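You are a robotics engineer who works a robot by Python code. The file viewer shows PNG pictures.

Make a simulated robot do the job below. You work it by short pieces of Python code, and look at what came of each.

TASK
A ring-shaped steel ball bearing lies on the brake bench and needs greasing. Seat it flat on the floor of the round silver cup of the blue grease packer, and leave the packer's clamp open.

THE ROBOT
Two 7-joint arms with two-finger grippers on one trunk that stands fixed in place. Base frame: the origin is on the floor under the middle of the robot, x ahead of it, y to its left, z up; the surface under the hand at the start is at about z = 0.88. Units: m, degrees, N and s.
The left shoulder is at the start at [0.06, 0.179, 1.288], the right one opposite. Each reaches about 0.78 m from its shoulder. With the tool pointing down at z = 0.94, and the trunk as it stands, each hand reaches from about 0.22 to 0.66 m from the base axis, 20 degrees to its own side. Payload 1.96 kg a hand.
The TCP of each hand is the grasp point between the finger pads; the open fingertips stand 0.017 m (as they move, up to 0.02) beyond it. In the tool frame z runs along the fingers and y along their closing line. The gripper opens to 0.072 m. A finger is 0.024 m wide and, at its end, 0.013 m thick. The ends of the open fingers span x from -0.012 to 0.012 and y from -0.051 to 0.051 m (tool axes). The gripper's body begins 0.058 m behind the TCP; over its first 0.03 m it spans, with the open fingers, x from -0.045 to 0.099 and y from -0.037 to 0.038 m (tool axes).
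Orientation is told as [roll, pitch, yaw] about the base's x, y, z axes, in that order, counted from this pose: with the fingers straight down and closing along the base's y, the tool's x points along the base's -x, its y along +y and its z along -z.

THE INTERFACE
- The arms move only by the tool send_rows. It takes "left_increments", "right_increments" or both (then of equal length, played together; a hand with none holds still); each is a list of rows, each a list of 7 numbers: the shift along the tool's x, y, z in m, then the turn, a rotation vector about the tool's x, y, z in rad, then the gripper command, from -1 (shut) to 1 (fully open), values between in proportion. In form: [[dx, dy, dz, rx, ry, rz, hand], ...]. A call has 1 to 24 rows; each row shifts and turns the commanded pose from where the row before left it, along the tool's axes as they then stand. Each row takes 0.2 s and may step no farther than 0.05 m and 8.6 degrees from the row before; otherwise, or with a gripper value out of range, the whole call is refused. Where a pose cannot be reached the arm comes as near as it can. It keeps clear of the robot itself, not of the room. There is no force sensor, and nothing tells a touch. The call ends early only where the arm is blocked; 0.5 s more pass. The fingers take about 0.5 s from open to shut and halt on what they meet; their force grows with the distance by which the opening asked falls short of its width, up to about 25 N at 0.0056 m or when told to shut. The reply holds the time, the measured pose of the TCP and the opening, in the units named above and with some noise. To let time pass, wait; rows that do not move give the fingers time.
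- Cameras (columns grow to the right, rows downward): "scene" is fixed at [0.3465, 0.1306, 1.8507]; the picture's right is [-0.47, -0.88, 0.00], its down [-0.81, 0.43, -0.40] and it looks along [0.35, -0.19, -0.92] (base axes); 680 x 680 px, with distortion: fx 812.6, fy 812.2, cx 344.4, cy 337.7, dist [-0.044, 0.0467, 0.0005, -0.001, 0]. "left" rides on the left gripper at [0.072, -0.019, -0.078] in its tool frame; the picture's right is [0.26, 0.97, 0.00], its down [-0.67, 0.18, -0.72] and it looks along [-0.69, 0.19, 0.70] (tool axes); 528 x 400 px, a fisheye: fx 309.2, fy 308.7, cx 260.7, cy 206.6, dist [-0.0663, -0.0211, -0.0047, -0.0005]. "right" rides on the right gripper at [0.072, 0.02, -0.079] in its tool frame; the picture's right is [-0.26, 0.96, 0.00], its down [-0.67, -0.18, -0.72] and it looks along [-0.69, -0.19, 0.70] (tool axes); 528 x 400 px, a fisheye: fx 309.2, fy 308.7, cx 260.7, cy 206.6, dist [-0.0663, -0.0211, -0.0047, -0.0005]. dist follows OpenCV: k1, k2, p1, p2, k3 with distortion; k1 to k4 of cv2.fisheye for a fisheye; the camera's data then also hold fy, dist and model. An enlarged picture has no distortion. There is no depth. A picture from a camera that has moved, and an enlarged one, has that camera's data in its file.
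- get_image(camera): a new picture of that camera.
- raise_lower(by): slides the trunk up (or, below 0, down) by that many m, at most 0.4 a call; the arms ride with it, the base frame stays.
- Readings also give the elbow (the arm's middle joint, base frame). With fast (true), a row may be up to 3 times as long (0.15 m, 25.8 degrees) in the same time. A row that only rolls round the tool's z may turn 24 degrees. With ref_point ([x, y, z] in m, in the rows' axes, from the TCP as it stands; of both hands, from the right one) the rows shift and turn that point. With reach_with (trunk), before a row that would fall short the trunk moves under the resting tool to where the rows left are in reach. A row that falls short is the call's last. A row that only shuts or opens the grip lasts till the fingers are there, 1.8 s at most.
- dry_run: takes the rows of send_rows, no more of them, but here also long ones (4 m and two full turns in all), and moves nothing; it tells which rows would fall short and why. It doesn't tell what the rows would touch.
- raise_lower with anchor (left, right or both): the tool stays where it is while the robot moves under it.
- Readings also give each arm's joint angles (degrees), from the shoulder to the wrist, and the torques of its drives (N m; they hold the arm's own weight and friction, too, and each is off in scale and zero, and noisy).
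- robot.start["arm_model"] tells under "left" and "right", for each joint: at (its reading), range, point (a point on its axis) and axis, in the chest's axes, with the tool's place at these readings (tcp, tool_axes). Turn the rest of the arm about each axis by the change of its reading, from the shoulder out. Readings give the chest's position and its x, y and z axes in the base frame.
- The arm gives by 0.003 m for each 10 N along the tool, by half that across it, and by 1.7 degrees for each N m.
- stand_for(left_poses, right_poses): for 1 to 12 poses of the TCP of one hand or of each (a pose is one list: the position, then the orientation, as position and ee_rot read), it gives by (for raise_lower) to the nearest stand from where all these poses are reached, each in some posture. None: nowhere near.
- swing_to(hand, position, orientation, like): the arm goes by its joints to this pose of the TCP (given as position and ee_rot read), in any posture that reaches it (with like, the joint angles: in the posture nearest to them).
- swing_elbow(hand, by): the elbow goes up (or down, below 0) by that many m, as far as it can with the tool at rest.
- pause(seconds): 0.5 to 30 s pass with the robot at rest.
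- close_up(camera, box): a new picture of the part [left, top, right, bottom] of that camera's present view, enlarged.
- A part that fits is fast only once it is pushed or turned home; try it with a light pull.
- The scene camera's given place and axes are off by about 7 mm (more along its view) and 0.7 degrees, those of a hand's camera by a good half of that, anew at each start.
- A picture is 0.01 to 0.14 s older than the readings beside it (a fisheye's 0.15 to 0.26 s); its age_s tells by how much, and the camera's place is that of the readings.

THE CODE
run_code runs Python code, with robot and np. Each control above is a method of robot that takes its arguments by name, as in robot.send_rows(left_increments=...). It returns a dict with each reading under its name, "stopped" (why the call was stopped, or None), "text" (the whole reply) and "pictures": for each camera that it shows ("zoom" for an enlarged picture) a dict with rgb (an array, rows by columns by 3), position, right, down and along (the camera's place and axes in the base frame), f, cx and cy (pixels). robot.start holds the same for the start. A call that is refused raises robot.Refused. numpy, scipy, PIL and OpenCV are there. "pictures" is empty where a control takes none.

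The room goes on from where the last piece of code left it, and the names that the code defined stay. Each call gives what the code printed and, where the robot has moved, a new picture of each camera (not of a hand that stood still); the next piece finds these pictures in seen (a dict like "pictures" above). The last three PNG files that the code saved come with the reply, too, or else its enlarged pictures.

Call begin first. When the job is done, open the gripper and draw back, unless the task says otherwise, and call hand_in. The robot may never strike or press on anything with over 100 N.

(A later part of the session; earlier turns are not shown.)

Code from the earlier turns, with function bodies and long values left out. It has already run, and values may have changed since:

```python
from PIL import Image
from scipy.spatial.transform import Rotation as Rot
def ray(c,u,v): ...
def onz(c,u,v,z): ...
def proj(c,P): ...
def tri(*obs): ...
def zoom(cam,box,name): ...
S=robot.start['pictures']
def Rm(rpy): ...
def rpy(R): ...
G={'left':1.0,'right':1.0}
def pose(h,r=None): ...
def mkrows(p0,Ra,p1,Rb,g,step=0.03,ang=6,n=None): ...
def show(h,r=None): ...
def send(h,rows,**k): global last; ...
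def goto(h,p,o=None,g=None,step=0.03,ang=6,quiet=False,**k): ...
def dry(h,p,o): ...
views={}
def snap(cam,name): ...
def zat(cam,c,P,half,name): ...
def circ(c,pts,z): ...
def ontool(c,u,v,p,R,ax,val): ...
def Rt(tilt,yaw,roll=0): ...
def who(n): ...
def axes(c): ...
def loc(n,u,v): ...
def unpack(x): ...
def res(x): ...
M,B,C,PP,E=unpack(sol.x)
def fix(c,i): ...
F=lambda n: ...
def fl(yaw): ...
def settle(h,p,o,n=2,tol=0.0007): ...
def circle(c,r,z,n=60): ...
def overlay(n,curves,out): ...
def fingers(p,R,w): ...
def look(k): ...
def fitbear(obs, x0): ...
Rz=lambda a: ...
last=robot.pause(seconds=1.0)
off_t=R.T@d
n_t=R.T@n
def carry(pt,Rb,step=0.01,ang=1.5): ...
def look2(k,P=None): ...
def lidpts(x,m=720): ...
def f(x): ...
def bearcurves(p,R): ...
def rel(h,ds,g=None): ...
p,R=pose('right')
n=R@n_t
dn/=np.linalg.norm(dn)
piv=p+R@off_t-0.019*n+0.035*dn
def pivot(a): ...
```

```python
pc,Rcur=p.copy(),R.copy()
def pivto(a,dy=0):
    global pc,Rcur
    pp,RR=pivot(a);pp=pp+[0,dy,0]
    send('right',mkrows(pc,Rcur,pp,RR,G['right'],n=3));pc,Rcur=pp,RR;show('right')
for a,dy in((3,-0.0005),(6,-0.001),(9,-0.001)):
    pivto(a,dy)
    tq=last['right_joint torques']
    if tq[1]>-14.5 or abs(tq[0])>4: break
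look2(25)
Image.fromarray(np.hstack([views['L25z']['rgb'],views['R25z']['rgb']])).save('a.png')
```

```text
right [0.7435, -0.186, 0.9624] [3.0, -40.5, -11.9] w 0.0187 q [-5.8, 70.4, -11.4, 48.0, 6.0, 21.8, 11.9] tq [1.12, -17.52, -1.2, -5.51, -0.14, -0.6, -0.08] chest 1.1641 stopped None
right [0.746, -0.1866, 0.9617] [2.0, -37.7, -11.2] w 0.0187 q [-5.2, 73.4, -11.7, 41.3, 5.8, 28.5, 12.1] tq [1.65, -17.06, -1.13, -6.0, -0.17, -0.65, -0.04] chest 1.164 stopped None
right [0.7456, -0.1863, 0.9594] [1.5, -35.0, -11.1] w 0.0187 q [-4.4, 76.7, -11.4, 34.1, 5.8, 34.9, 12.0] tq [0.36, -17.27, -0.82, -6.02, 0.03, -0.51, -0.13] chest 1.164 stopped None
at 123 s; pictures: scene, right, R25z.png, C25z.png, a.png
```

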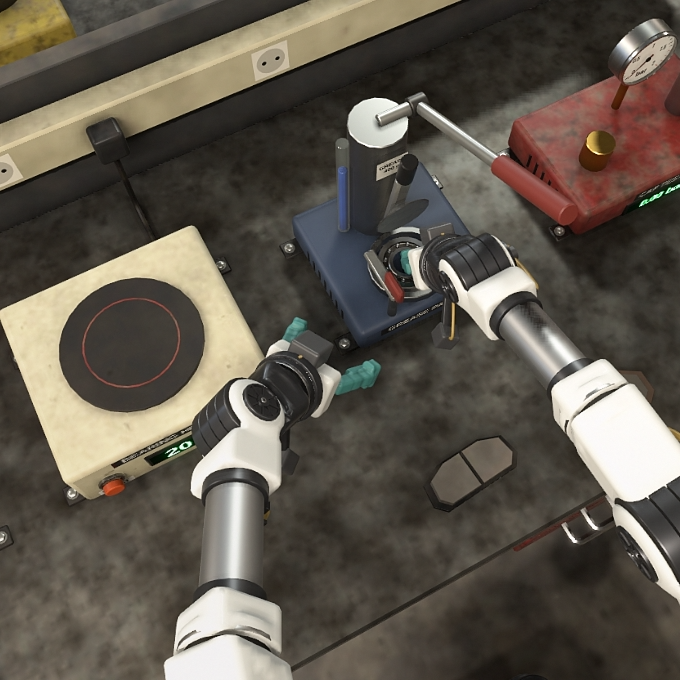

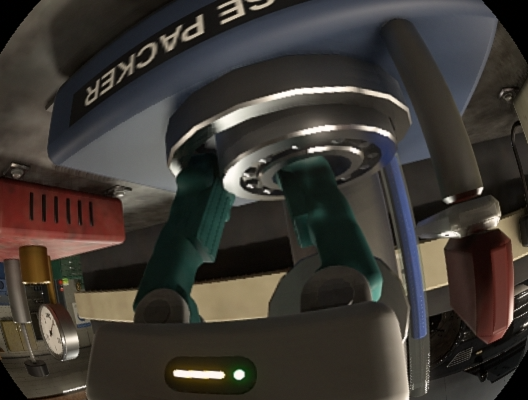

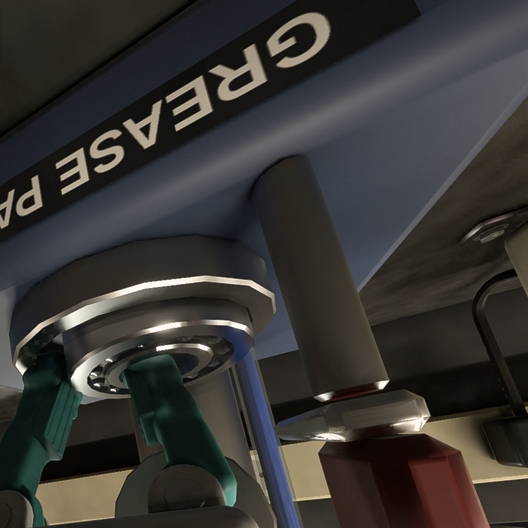

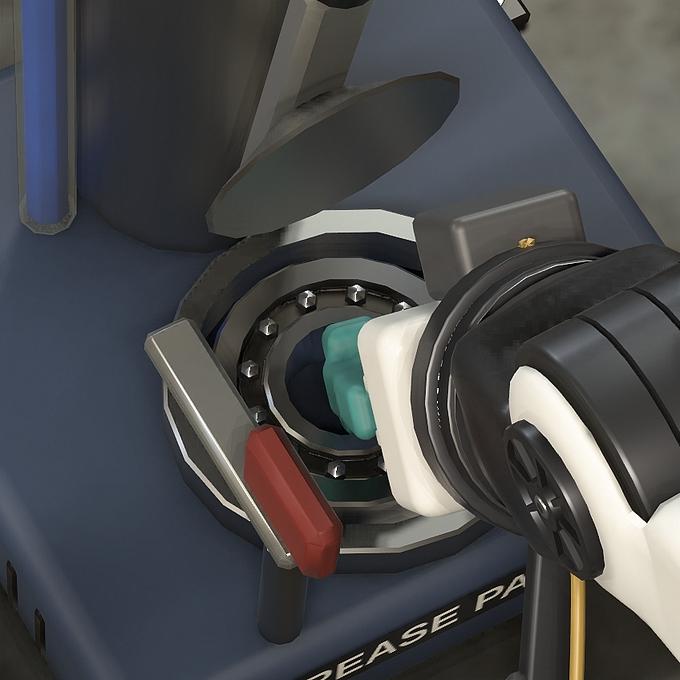

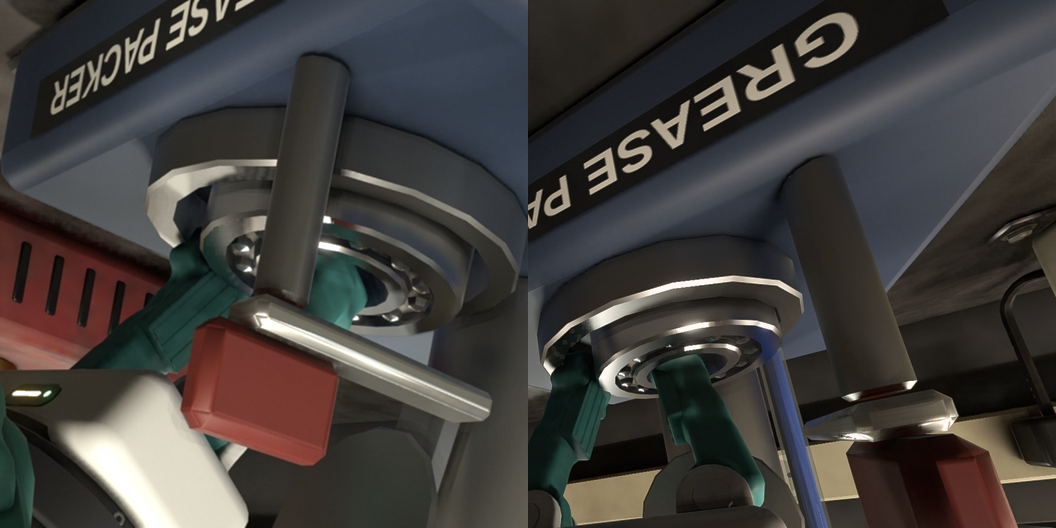

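```python
Z=[0,0,0]
rel('right',[Z,Z,Z,Z,[0,0.0005,0],Z,[0,0.0015,0],Z,[0,0.0015,0],Z,Z],g=[-0.65,-0.65,-0.55,-0.55,-0.45,-0.45,-0.35,-0.35,-0.25,-0.25,-0.25])
look2(26)
Image.fromarray(np.hstack([views['L26z']['rgb'],views['R26z']['rgb']])).save('a.png')
```

```text
right [0.7482, -0.1834, 0.9585] [1.1, -34.8, -10.7] w 0.0271 q [-4.6, 78.5, -11.8, 31.0, 5.6, 36.6, 12.7] tq [1.38, -18.07, -1.39, -5.46, -0.26, -0.5, 0.0] chest 1.1641 stopped None
at 126 s; pictures: scene, right, R26z.png, C26z.png, a.png
```

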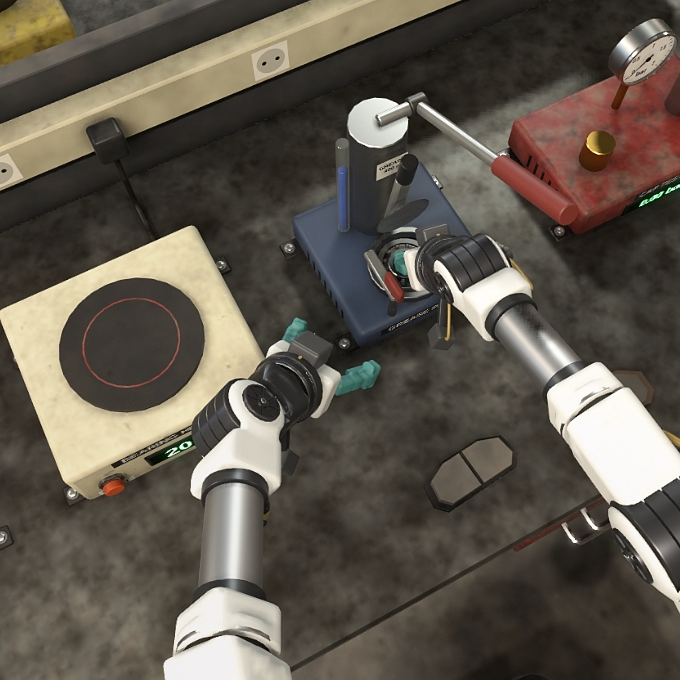

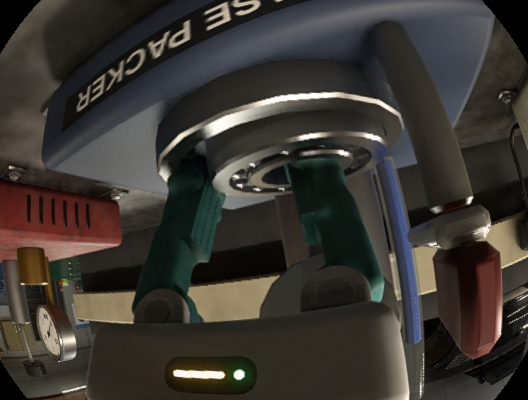

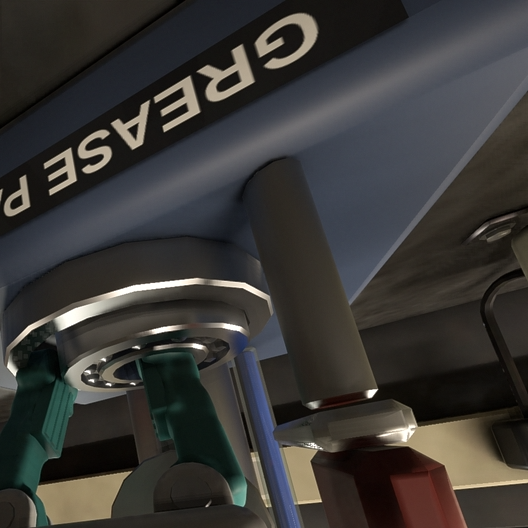

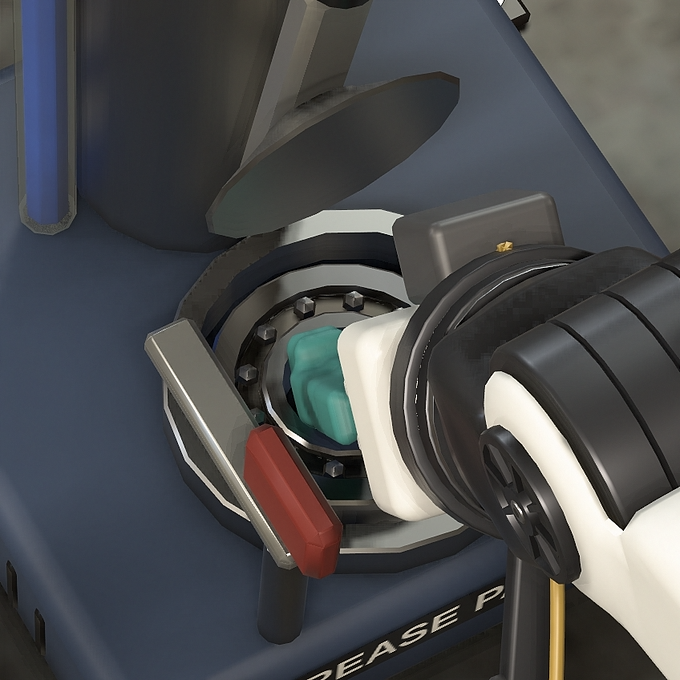

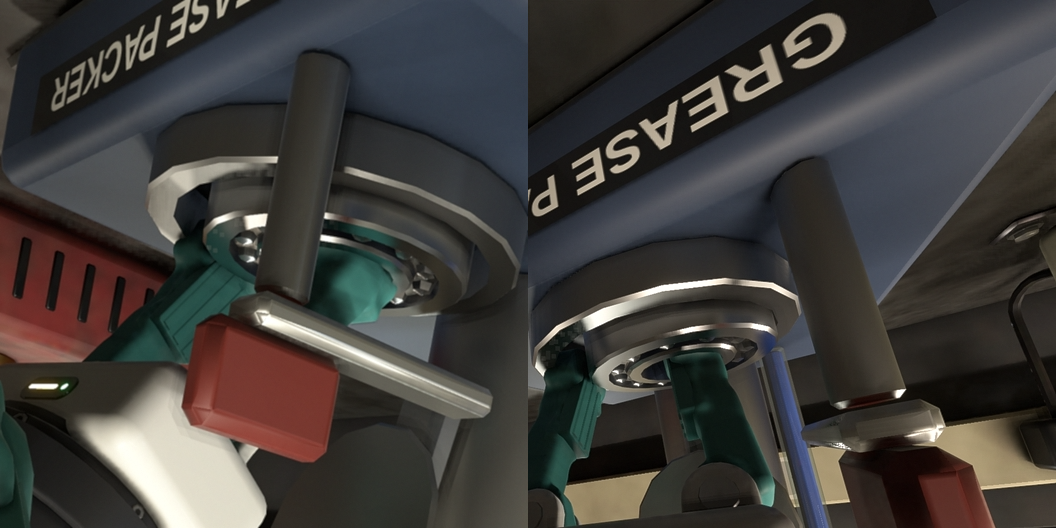

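```python
rel('right',[[-0.0005,0,0.002]]*4+[[-0.001,-0.0007,0.004]]*4)
p,R=pose('right')
goto('right',[0.68,-0.195,0.988],Rt(45,-10),step=0.01,ang=2)
look2(27,np.array([C[0],C[1],0.95]))
Image.fromarray(np.hstack([views['L27z']['rgb'],views['R27z']['rgb']])).save('a.png')
```

```text
right [0.7386, -0.1855, 0.9832] [1.0, -34.8, -10.7] w 0.0271 q [-5.2, 70.5, -11.4, 41.5, 5.6, 34.0, 11.4] tq [-0.12, -18.01, -1.26, -5.88, -0.12, -0.65, 0.01] chest 1.1641 stopped None
right [0.6819, -0.1966, 0.9853] [0.3, -45.3, -10.2] w 0.0271 q [-10.9, 52.1, -14.9, 81.3, 4.6, 3.4, 11.9] tq [0.42, -15.34, -1.76, -5.34, -0.02, -0.74, -0.01] chest 1.164 stopped None
at 131 s; pictures: scene, right, R27z.png, C27z.png, a.png
```

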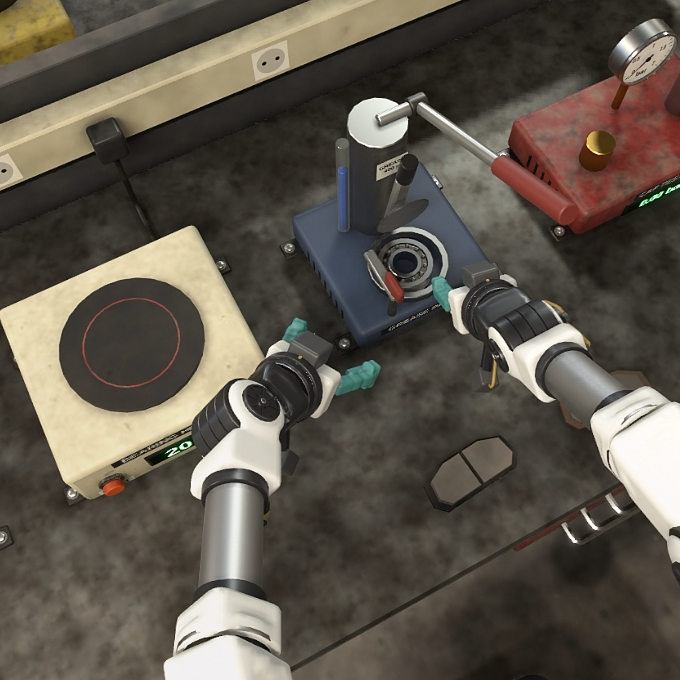

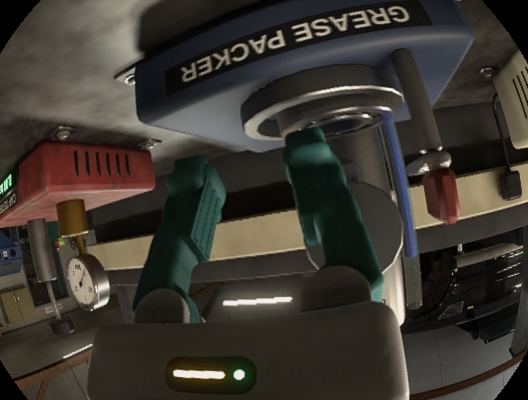

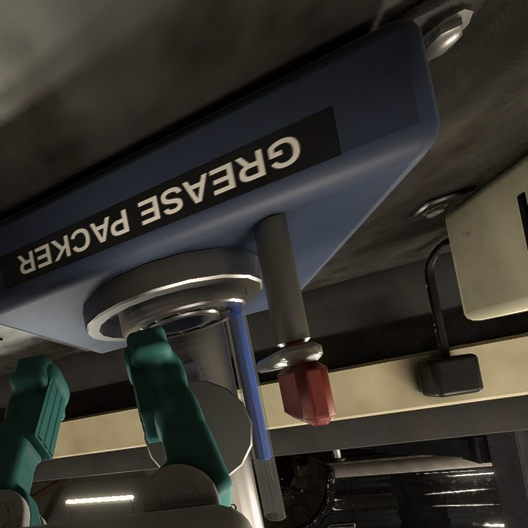

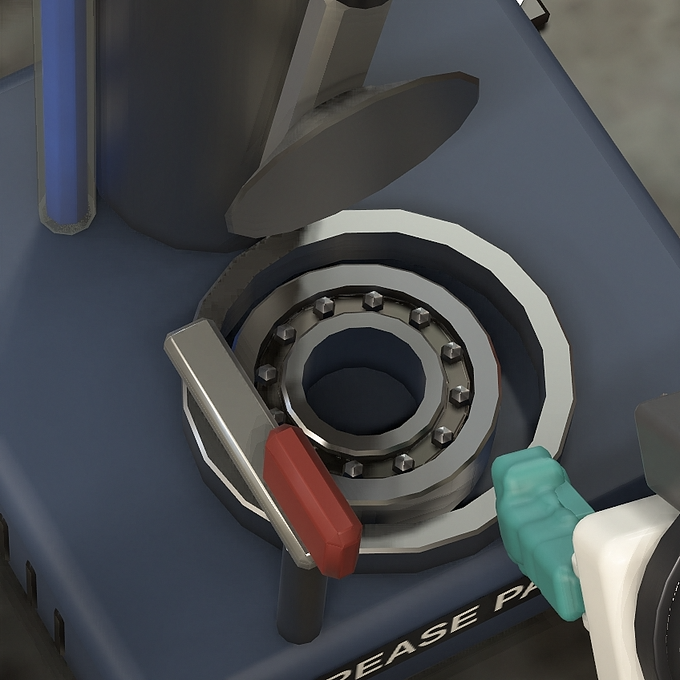

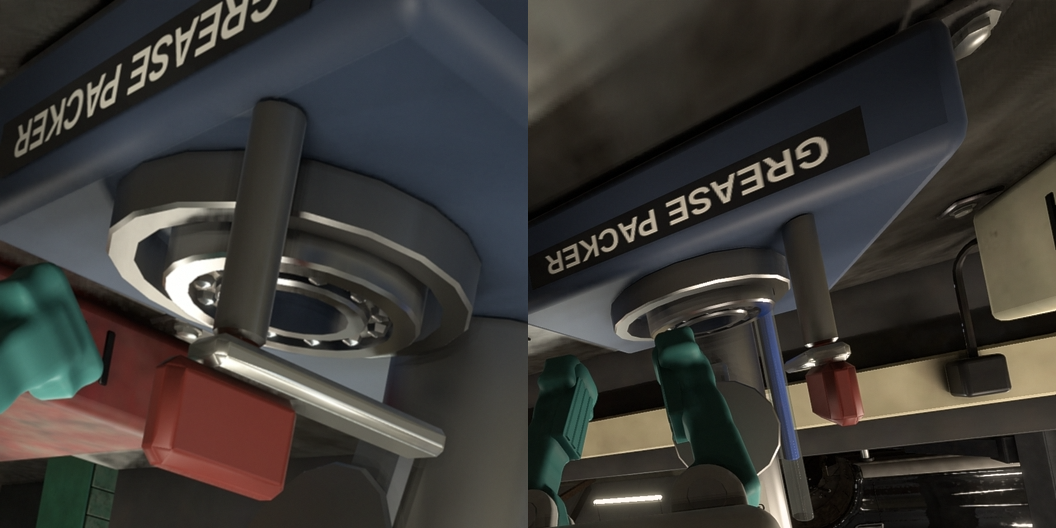

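```python
bl=[(276,417),(266,373),(286,333),(324,307),(373,300),(420,316),(451,351),(459,395),(442,435),(403,462),(352,468)]
o=[(F('C27z'),bl,0.0251,0),(F('L27z'),[(162,280),(175,264),(205,258),(300,266),(350,282),(395,305),(415,330),(405,348),(365,358),(320,356),(175,305),(200,325)],0.0352,0.0005)]
x27,e=fitbear(o,[0.757,-0.162,0.95,0,0]);print(x27,e)
o=[(F('C27z'),[(544,378),(533,331),(505,288),(461,254),(408,236),(353,233),(301,246),(542,427),(487,503),(440,522),(388,526)],0.0437,0),(F('L27z'),[(134,255),(143,236),(175,224),(220,221),(310,230),(365,248),(420,277),(447,310),(436,334),(160,292)],0.0437,0)]
xc,e=fitbear(o,[0.757,-0.167,0.945,0,0]);print(xc,e,'diff',x27-xc)
```

```text
[ 0.7546 -0.1617  0.9514  0.0079 -0.0066] 0.0004808575620485652
[ 0.758  -0.1683  0.9431 -0.0058  0.0019] 0.0004555723802627481 diff [-0.0034  0.0067  0.0084  0.0137 -0.0085]
at 131 s; pictures: none, as the robot has not moved
```

```python
Rn=Rt(44,-10)
goto('right',[0.73,-0.187,0.984],Rn,g=-0.083,step=0.012)
goto('right',[0.7475,-0.1865,0.980],Rn,step=0.005)
settle('right',np.array([0.7475,-0.1865,0.980]),Rn,n=1)
goto('right',[0.7478,-0.1865,0.967],Rn,step=0.003)
look2(28,np.array([C[0],C[1],0.95]))
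Image.fromarray(np.hstack([views['L28z']['rgb'],views['R28z']['rgb']])).save('a.png')
```

```text
right [0.7302, -0.1879, 0.9866] [-0.2, -43.8, -9.9] w 0.0332 q [-9.9, 62.8, -15.8, 60.0, 5.3, 15.4, 13.5] tq [0.61, -17.51, -1.58, -5.48, -0.02, -0.83, -0.07] chest 1.1641 stopped None
right [0.747, -0.1838, 0.9794] [-0.2, -43.8, -10.0] w 0.0332 q [-9.1, 68.7, -16.2, 50.2, 5.5, 19.3, 14.6] tq [0.19, -17.63, -2.21, -5.95, -0.15, -0.85, 0.0] chest 1.1641 stopped None
right [0.7468, -0.1873, 0.9803] [0.3, -44.5, -9.8] w 0.0332 q [-8.3, 68.1, -15.0, 51.3, 5.5, 17.9, 13.3] tq [0.41, -17.97, -1.37, -5.88, -0.07, -0.79, -0.07] chest 1.164 stopped None
right [0.7482, -0.1866, 0.9668] [-0.2, -43.7, -10.0] w 0.0332 q [-8.5, 70.9, -16.0, 48.3, 5.5, 19.1, 14.6] tq [0.3, -18.05, -1.54, -5.62, -0.06, -0.85, -0.04] chest 1.1641 stopped None
at 135 s; pictures: scene, right, R28z.png, C28z.png, a.png
```

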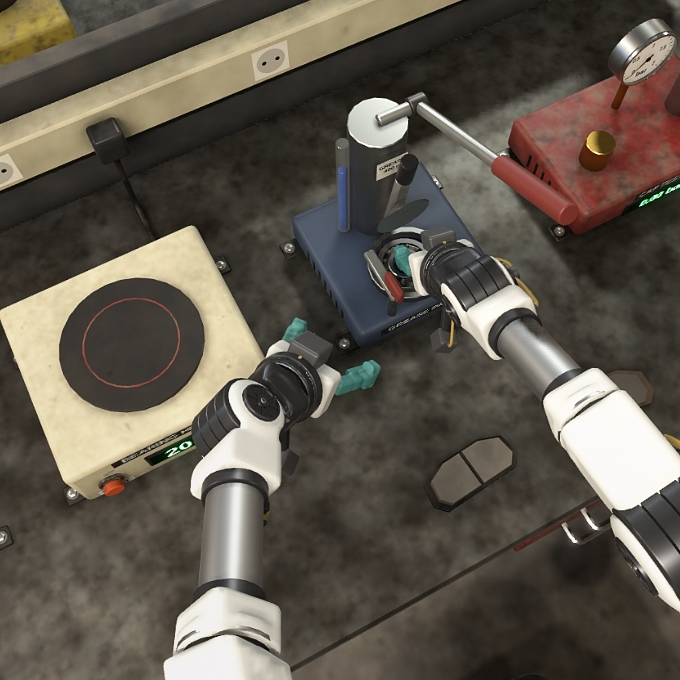

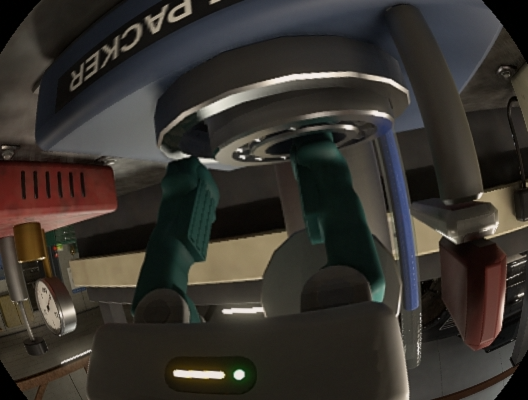

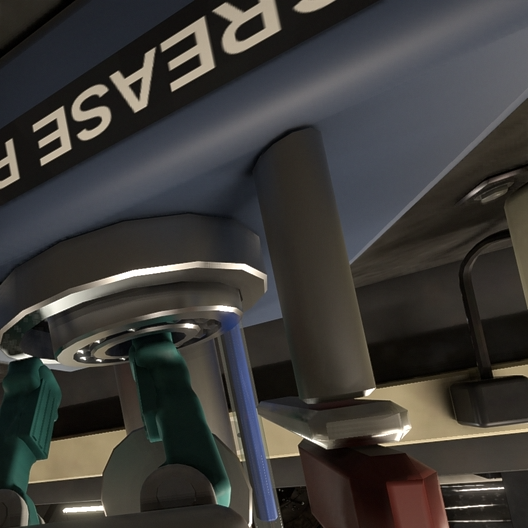

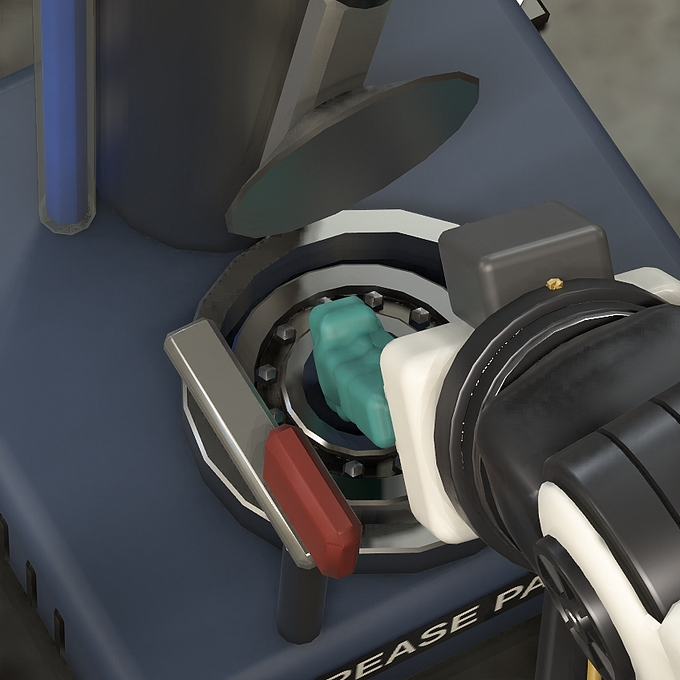

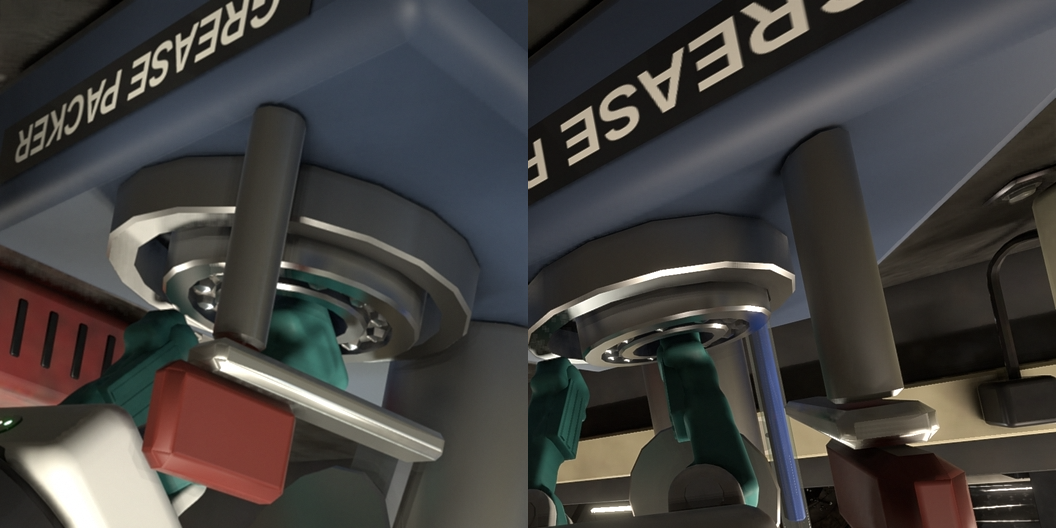

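```python
rel('right',[[0,0,-0.001]]+[[0.0005,-0.0018,0]]*8)
look2(29,np.array([C[0],C[1],0.95]))
Image.fromarray(np.hstack([views['L29z']['rgb'],views['R29z']['rgb']])).save('a.png')
```

```text
right [0.7531, -0.2001, 0.9653] [-0.1, -43.8, -10.0] w 0.0336 q [-6.0, 72.5, -14.3, 45.1, 5.7, 20.2, 12.4] tq [1.92, -16.73, -1.66, -4.91, -0.2, -0.58, -0.05] chest 1.164 stopped None
at 138 s; pictures: scene, right, R29z.png, C29z.png, a.png
```

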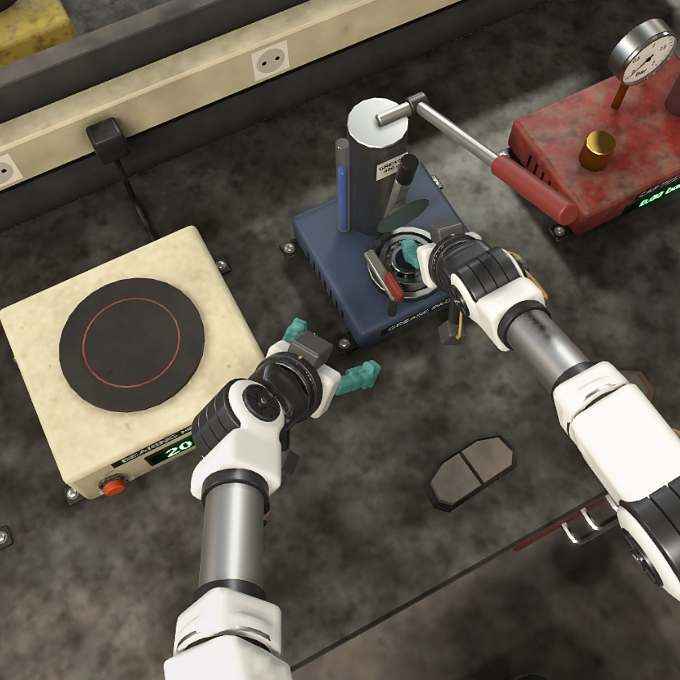

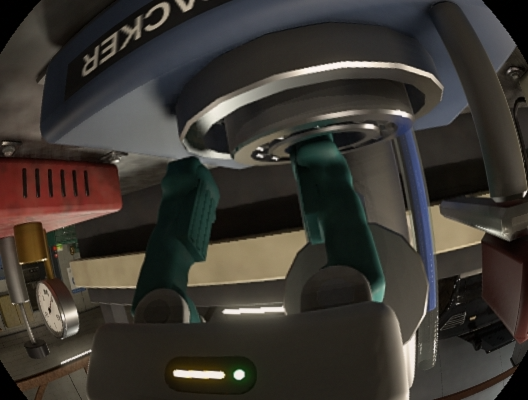

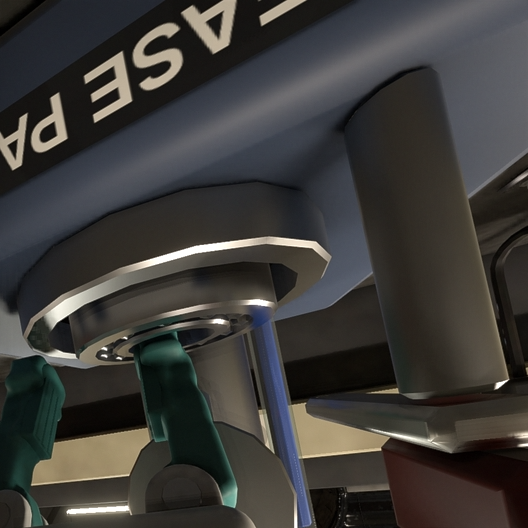

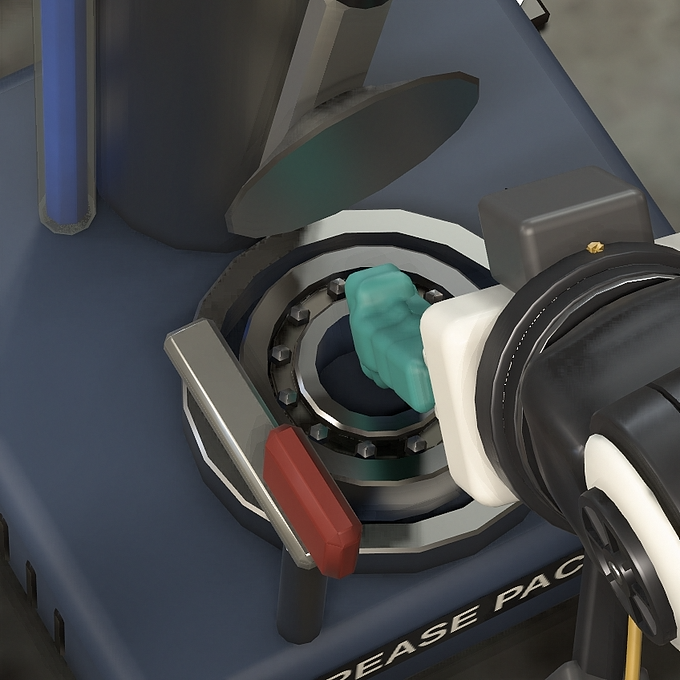

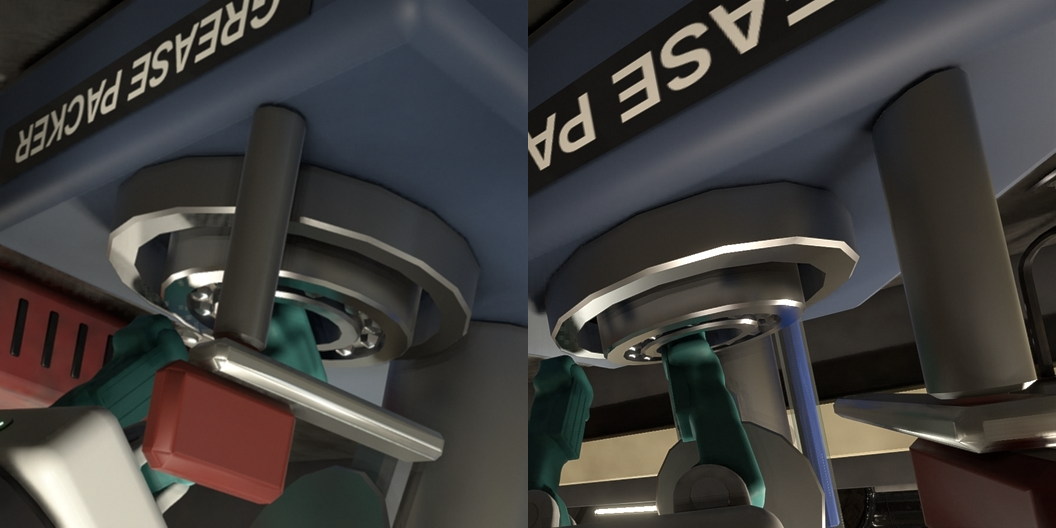

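```python
rel('right',[[-0.001,0.002,0.0005]]*2+[[-0.001,0,0.004]]*5)
goto('right',[0.66,-0.195,0.992],Rt(45,-10),step=0.015)
goto('right',[0.56,-0.19,1.02],Rt(40,-5),g=1.0,step=0.02)
P=np.array([C[0],C[1],0.95])
c=snap('left','L30'); zat('left',c,P,55,'L30z')
c=snap('right','R30'); zat('right',c,P,60,'R30z')
c=snap('scene','C30'); zat('scene',c,P,70,'C30z')
goto('left',[0.50,0.20,1.10],Rt(40,-30))
goto('right',[0.50,-0.19,1.05],Rt(35,0))
last=robot.pause(seconds=2.0)
c=snap('scene','C31'); zat('scene',c,P,70,'C31z')
Image.fromarray(np.hstack([views['L30z']['rgb'],views['R30z']['rgb']])).save('a.png')
Image.fromarray(np.hstack([S['scene']['rgb'],views['C31']['rgb']])).save('b.png')
```

```text
right [0.7456, -0.1957, 0.986] [-0.2, -43.8, -9.9] w 0.0331 q [-7.4, 67.2, -14.7, 51.3, 5.4, 19.5, 12.5] tq [0.51, -16.89, -1.48, -6.22, -0.09, -0.68, 0.01] chest 1.164 stopped None
right [0.6599, -0.1967, 0.9916] [0.1, -44.8, -10.2] w 0.0331 q [-12.1, 47.6, -15.6, 88.3, 4.8, 1.1, 11.5] tq [0.41, -14.42, -1.8, -5.27, -0.08, -0.72, -0.07] chest 1.164 stopped None
right [0.5604, -0.189, 1.0212] [0.3, -40.5, -5.4] w 0.0719 q [-8.4, 27.4, -9.3, 114.4, 0.1, -1.9, 6.8] tq [0.74, -10.86, -0.84, -5.04, -0.03, -0.64, 0.01] chest 1.1624 stopped None
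left [0.4998, 0.1988, 1.0992] [0.4, -39.9, -29.9] w 0.0717 q [60.8, 15.4, 51.3, 120.7, 37.5, 23.4, -74.8] tq [0.38, -10.55, 1.73, -3.37, 0.21, -0.24, 0.01] chest 1.1626 stopped None
right [0.4999, -0.191, 1.0521] [-0.6, -34.8, 0.4] w 0.0719 q [7.6, 13.2, 5.9, 124.9, -1.7, 7.1, -0.9] tq [0.56, -9.65, 0.35, -4.9, 0.03, -0.66, -0.02] chest 1.1626 stopped None
at 148 s; pictures: scene, right, left, C31z.png, a.png, b.png
```

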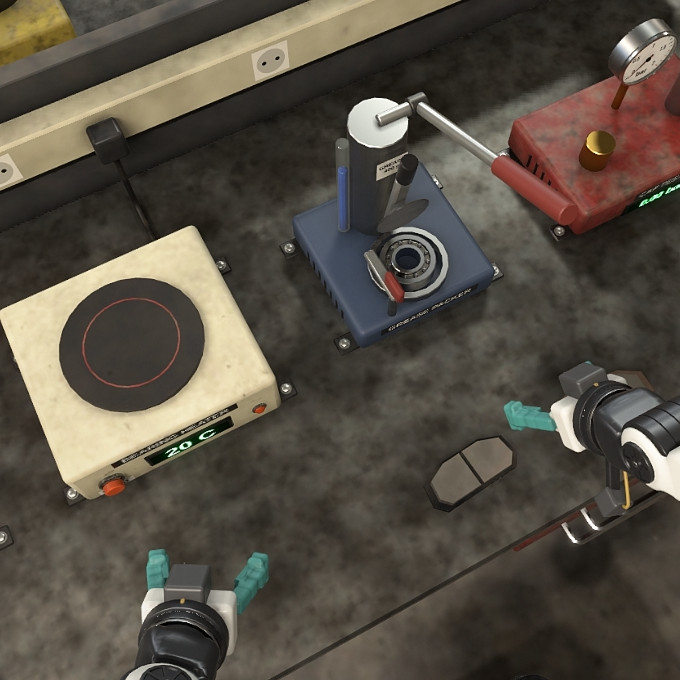

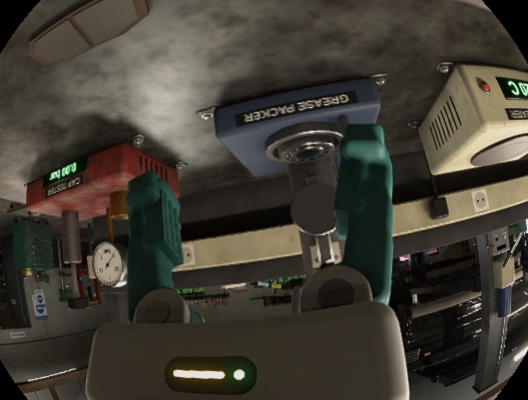

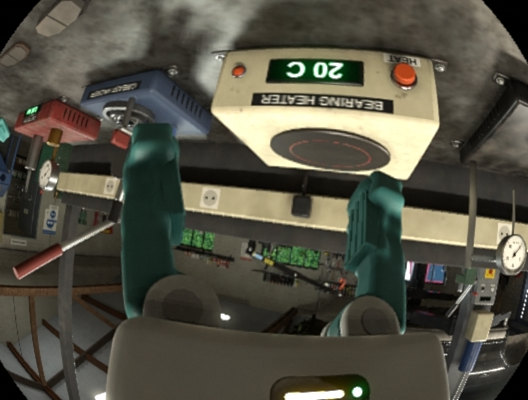

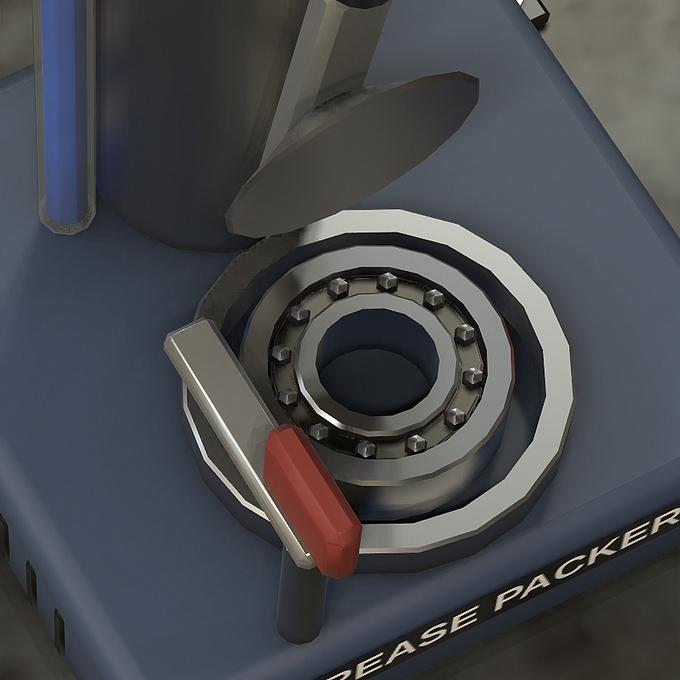

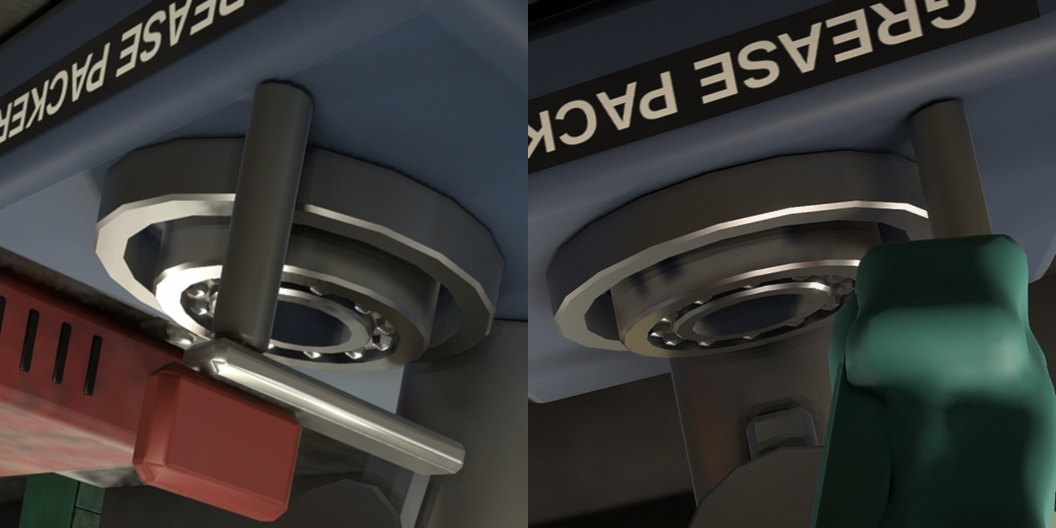

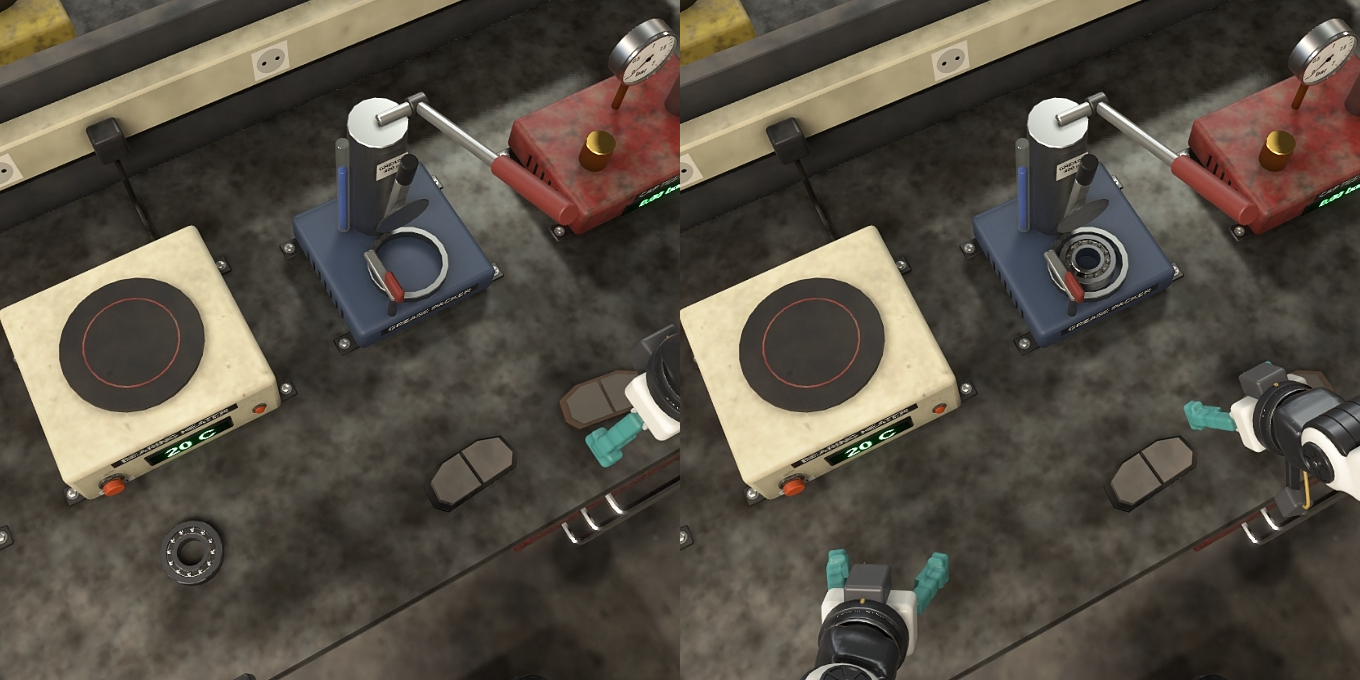

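Request:
hand_in()

```text
Handed in.
```

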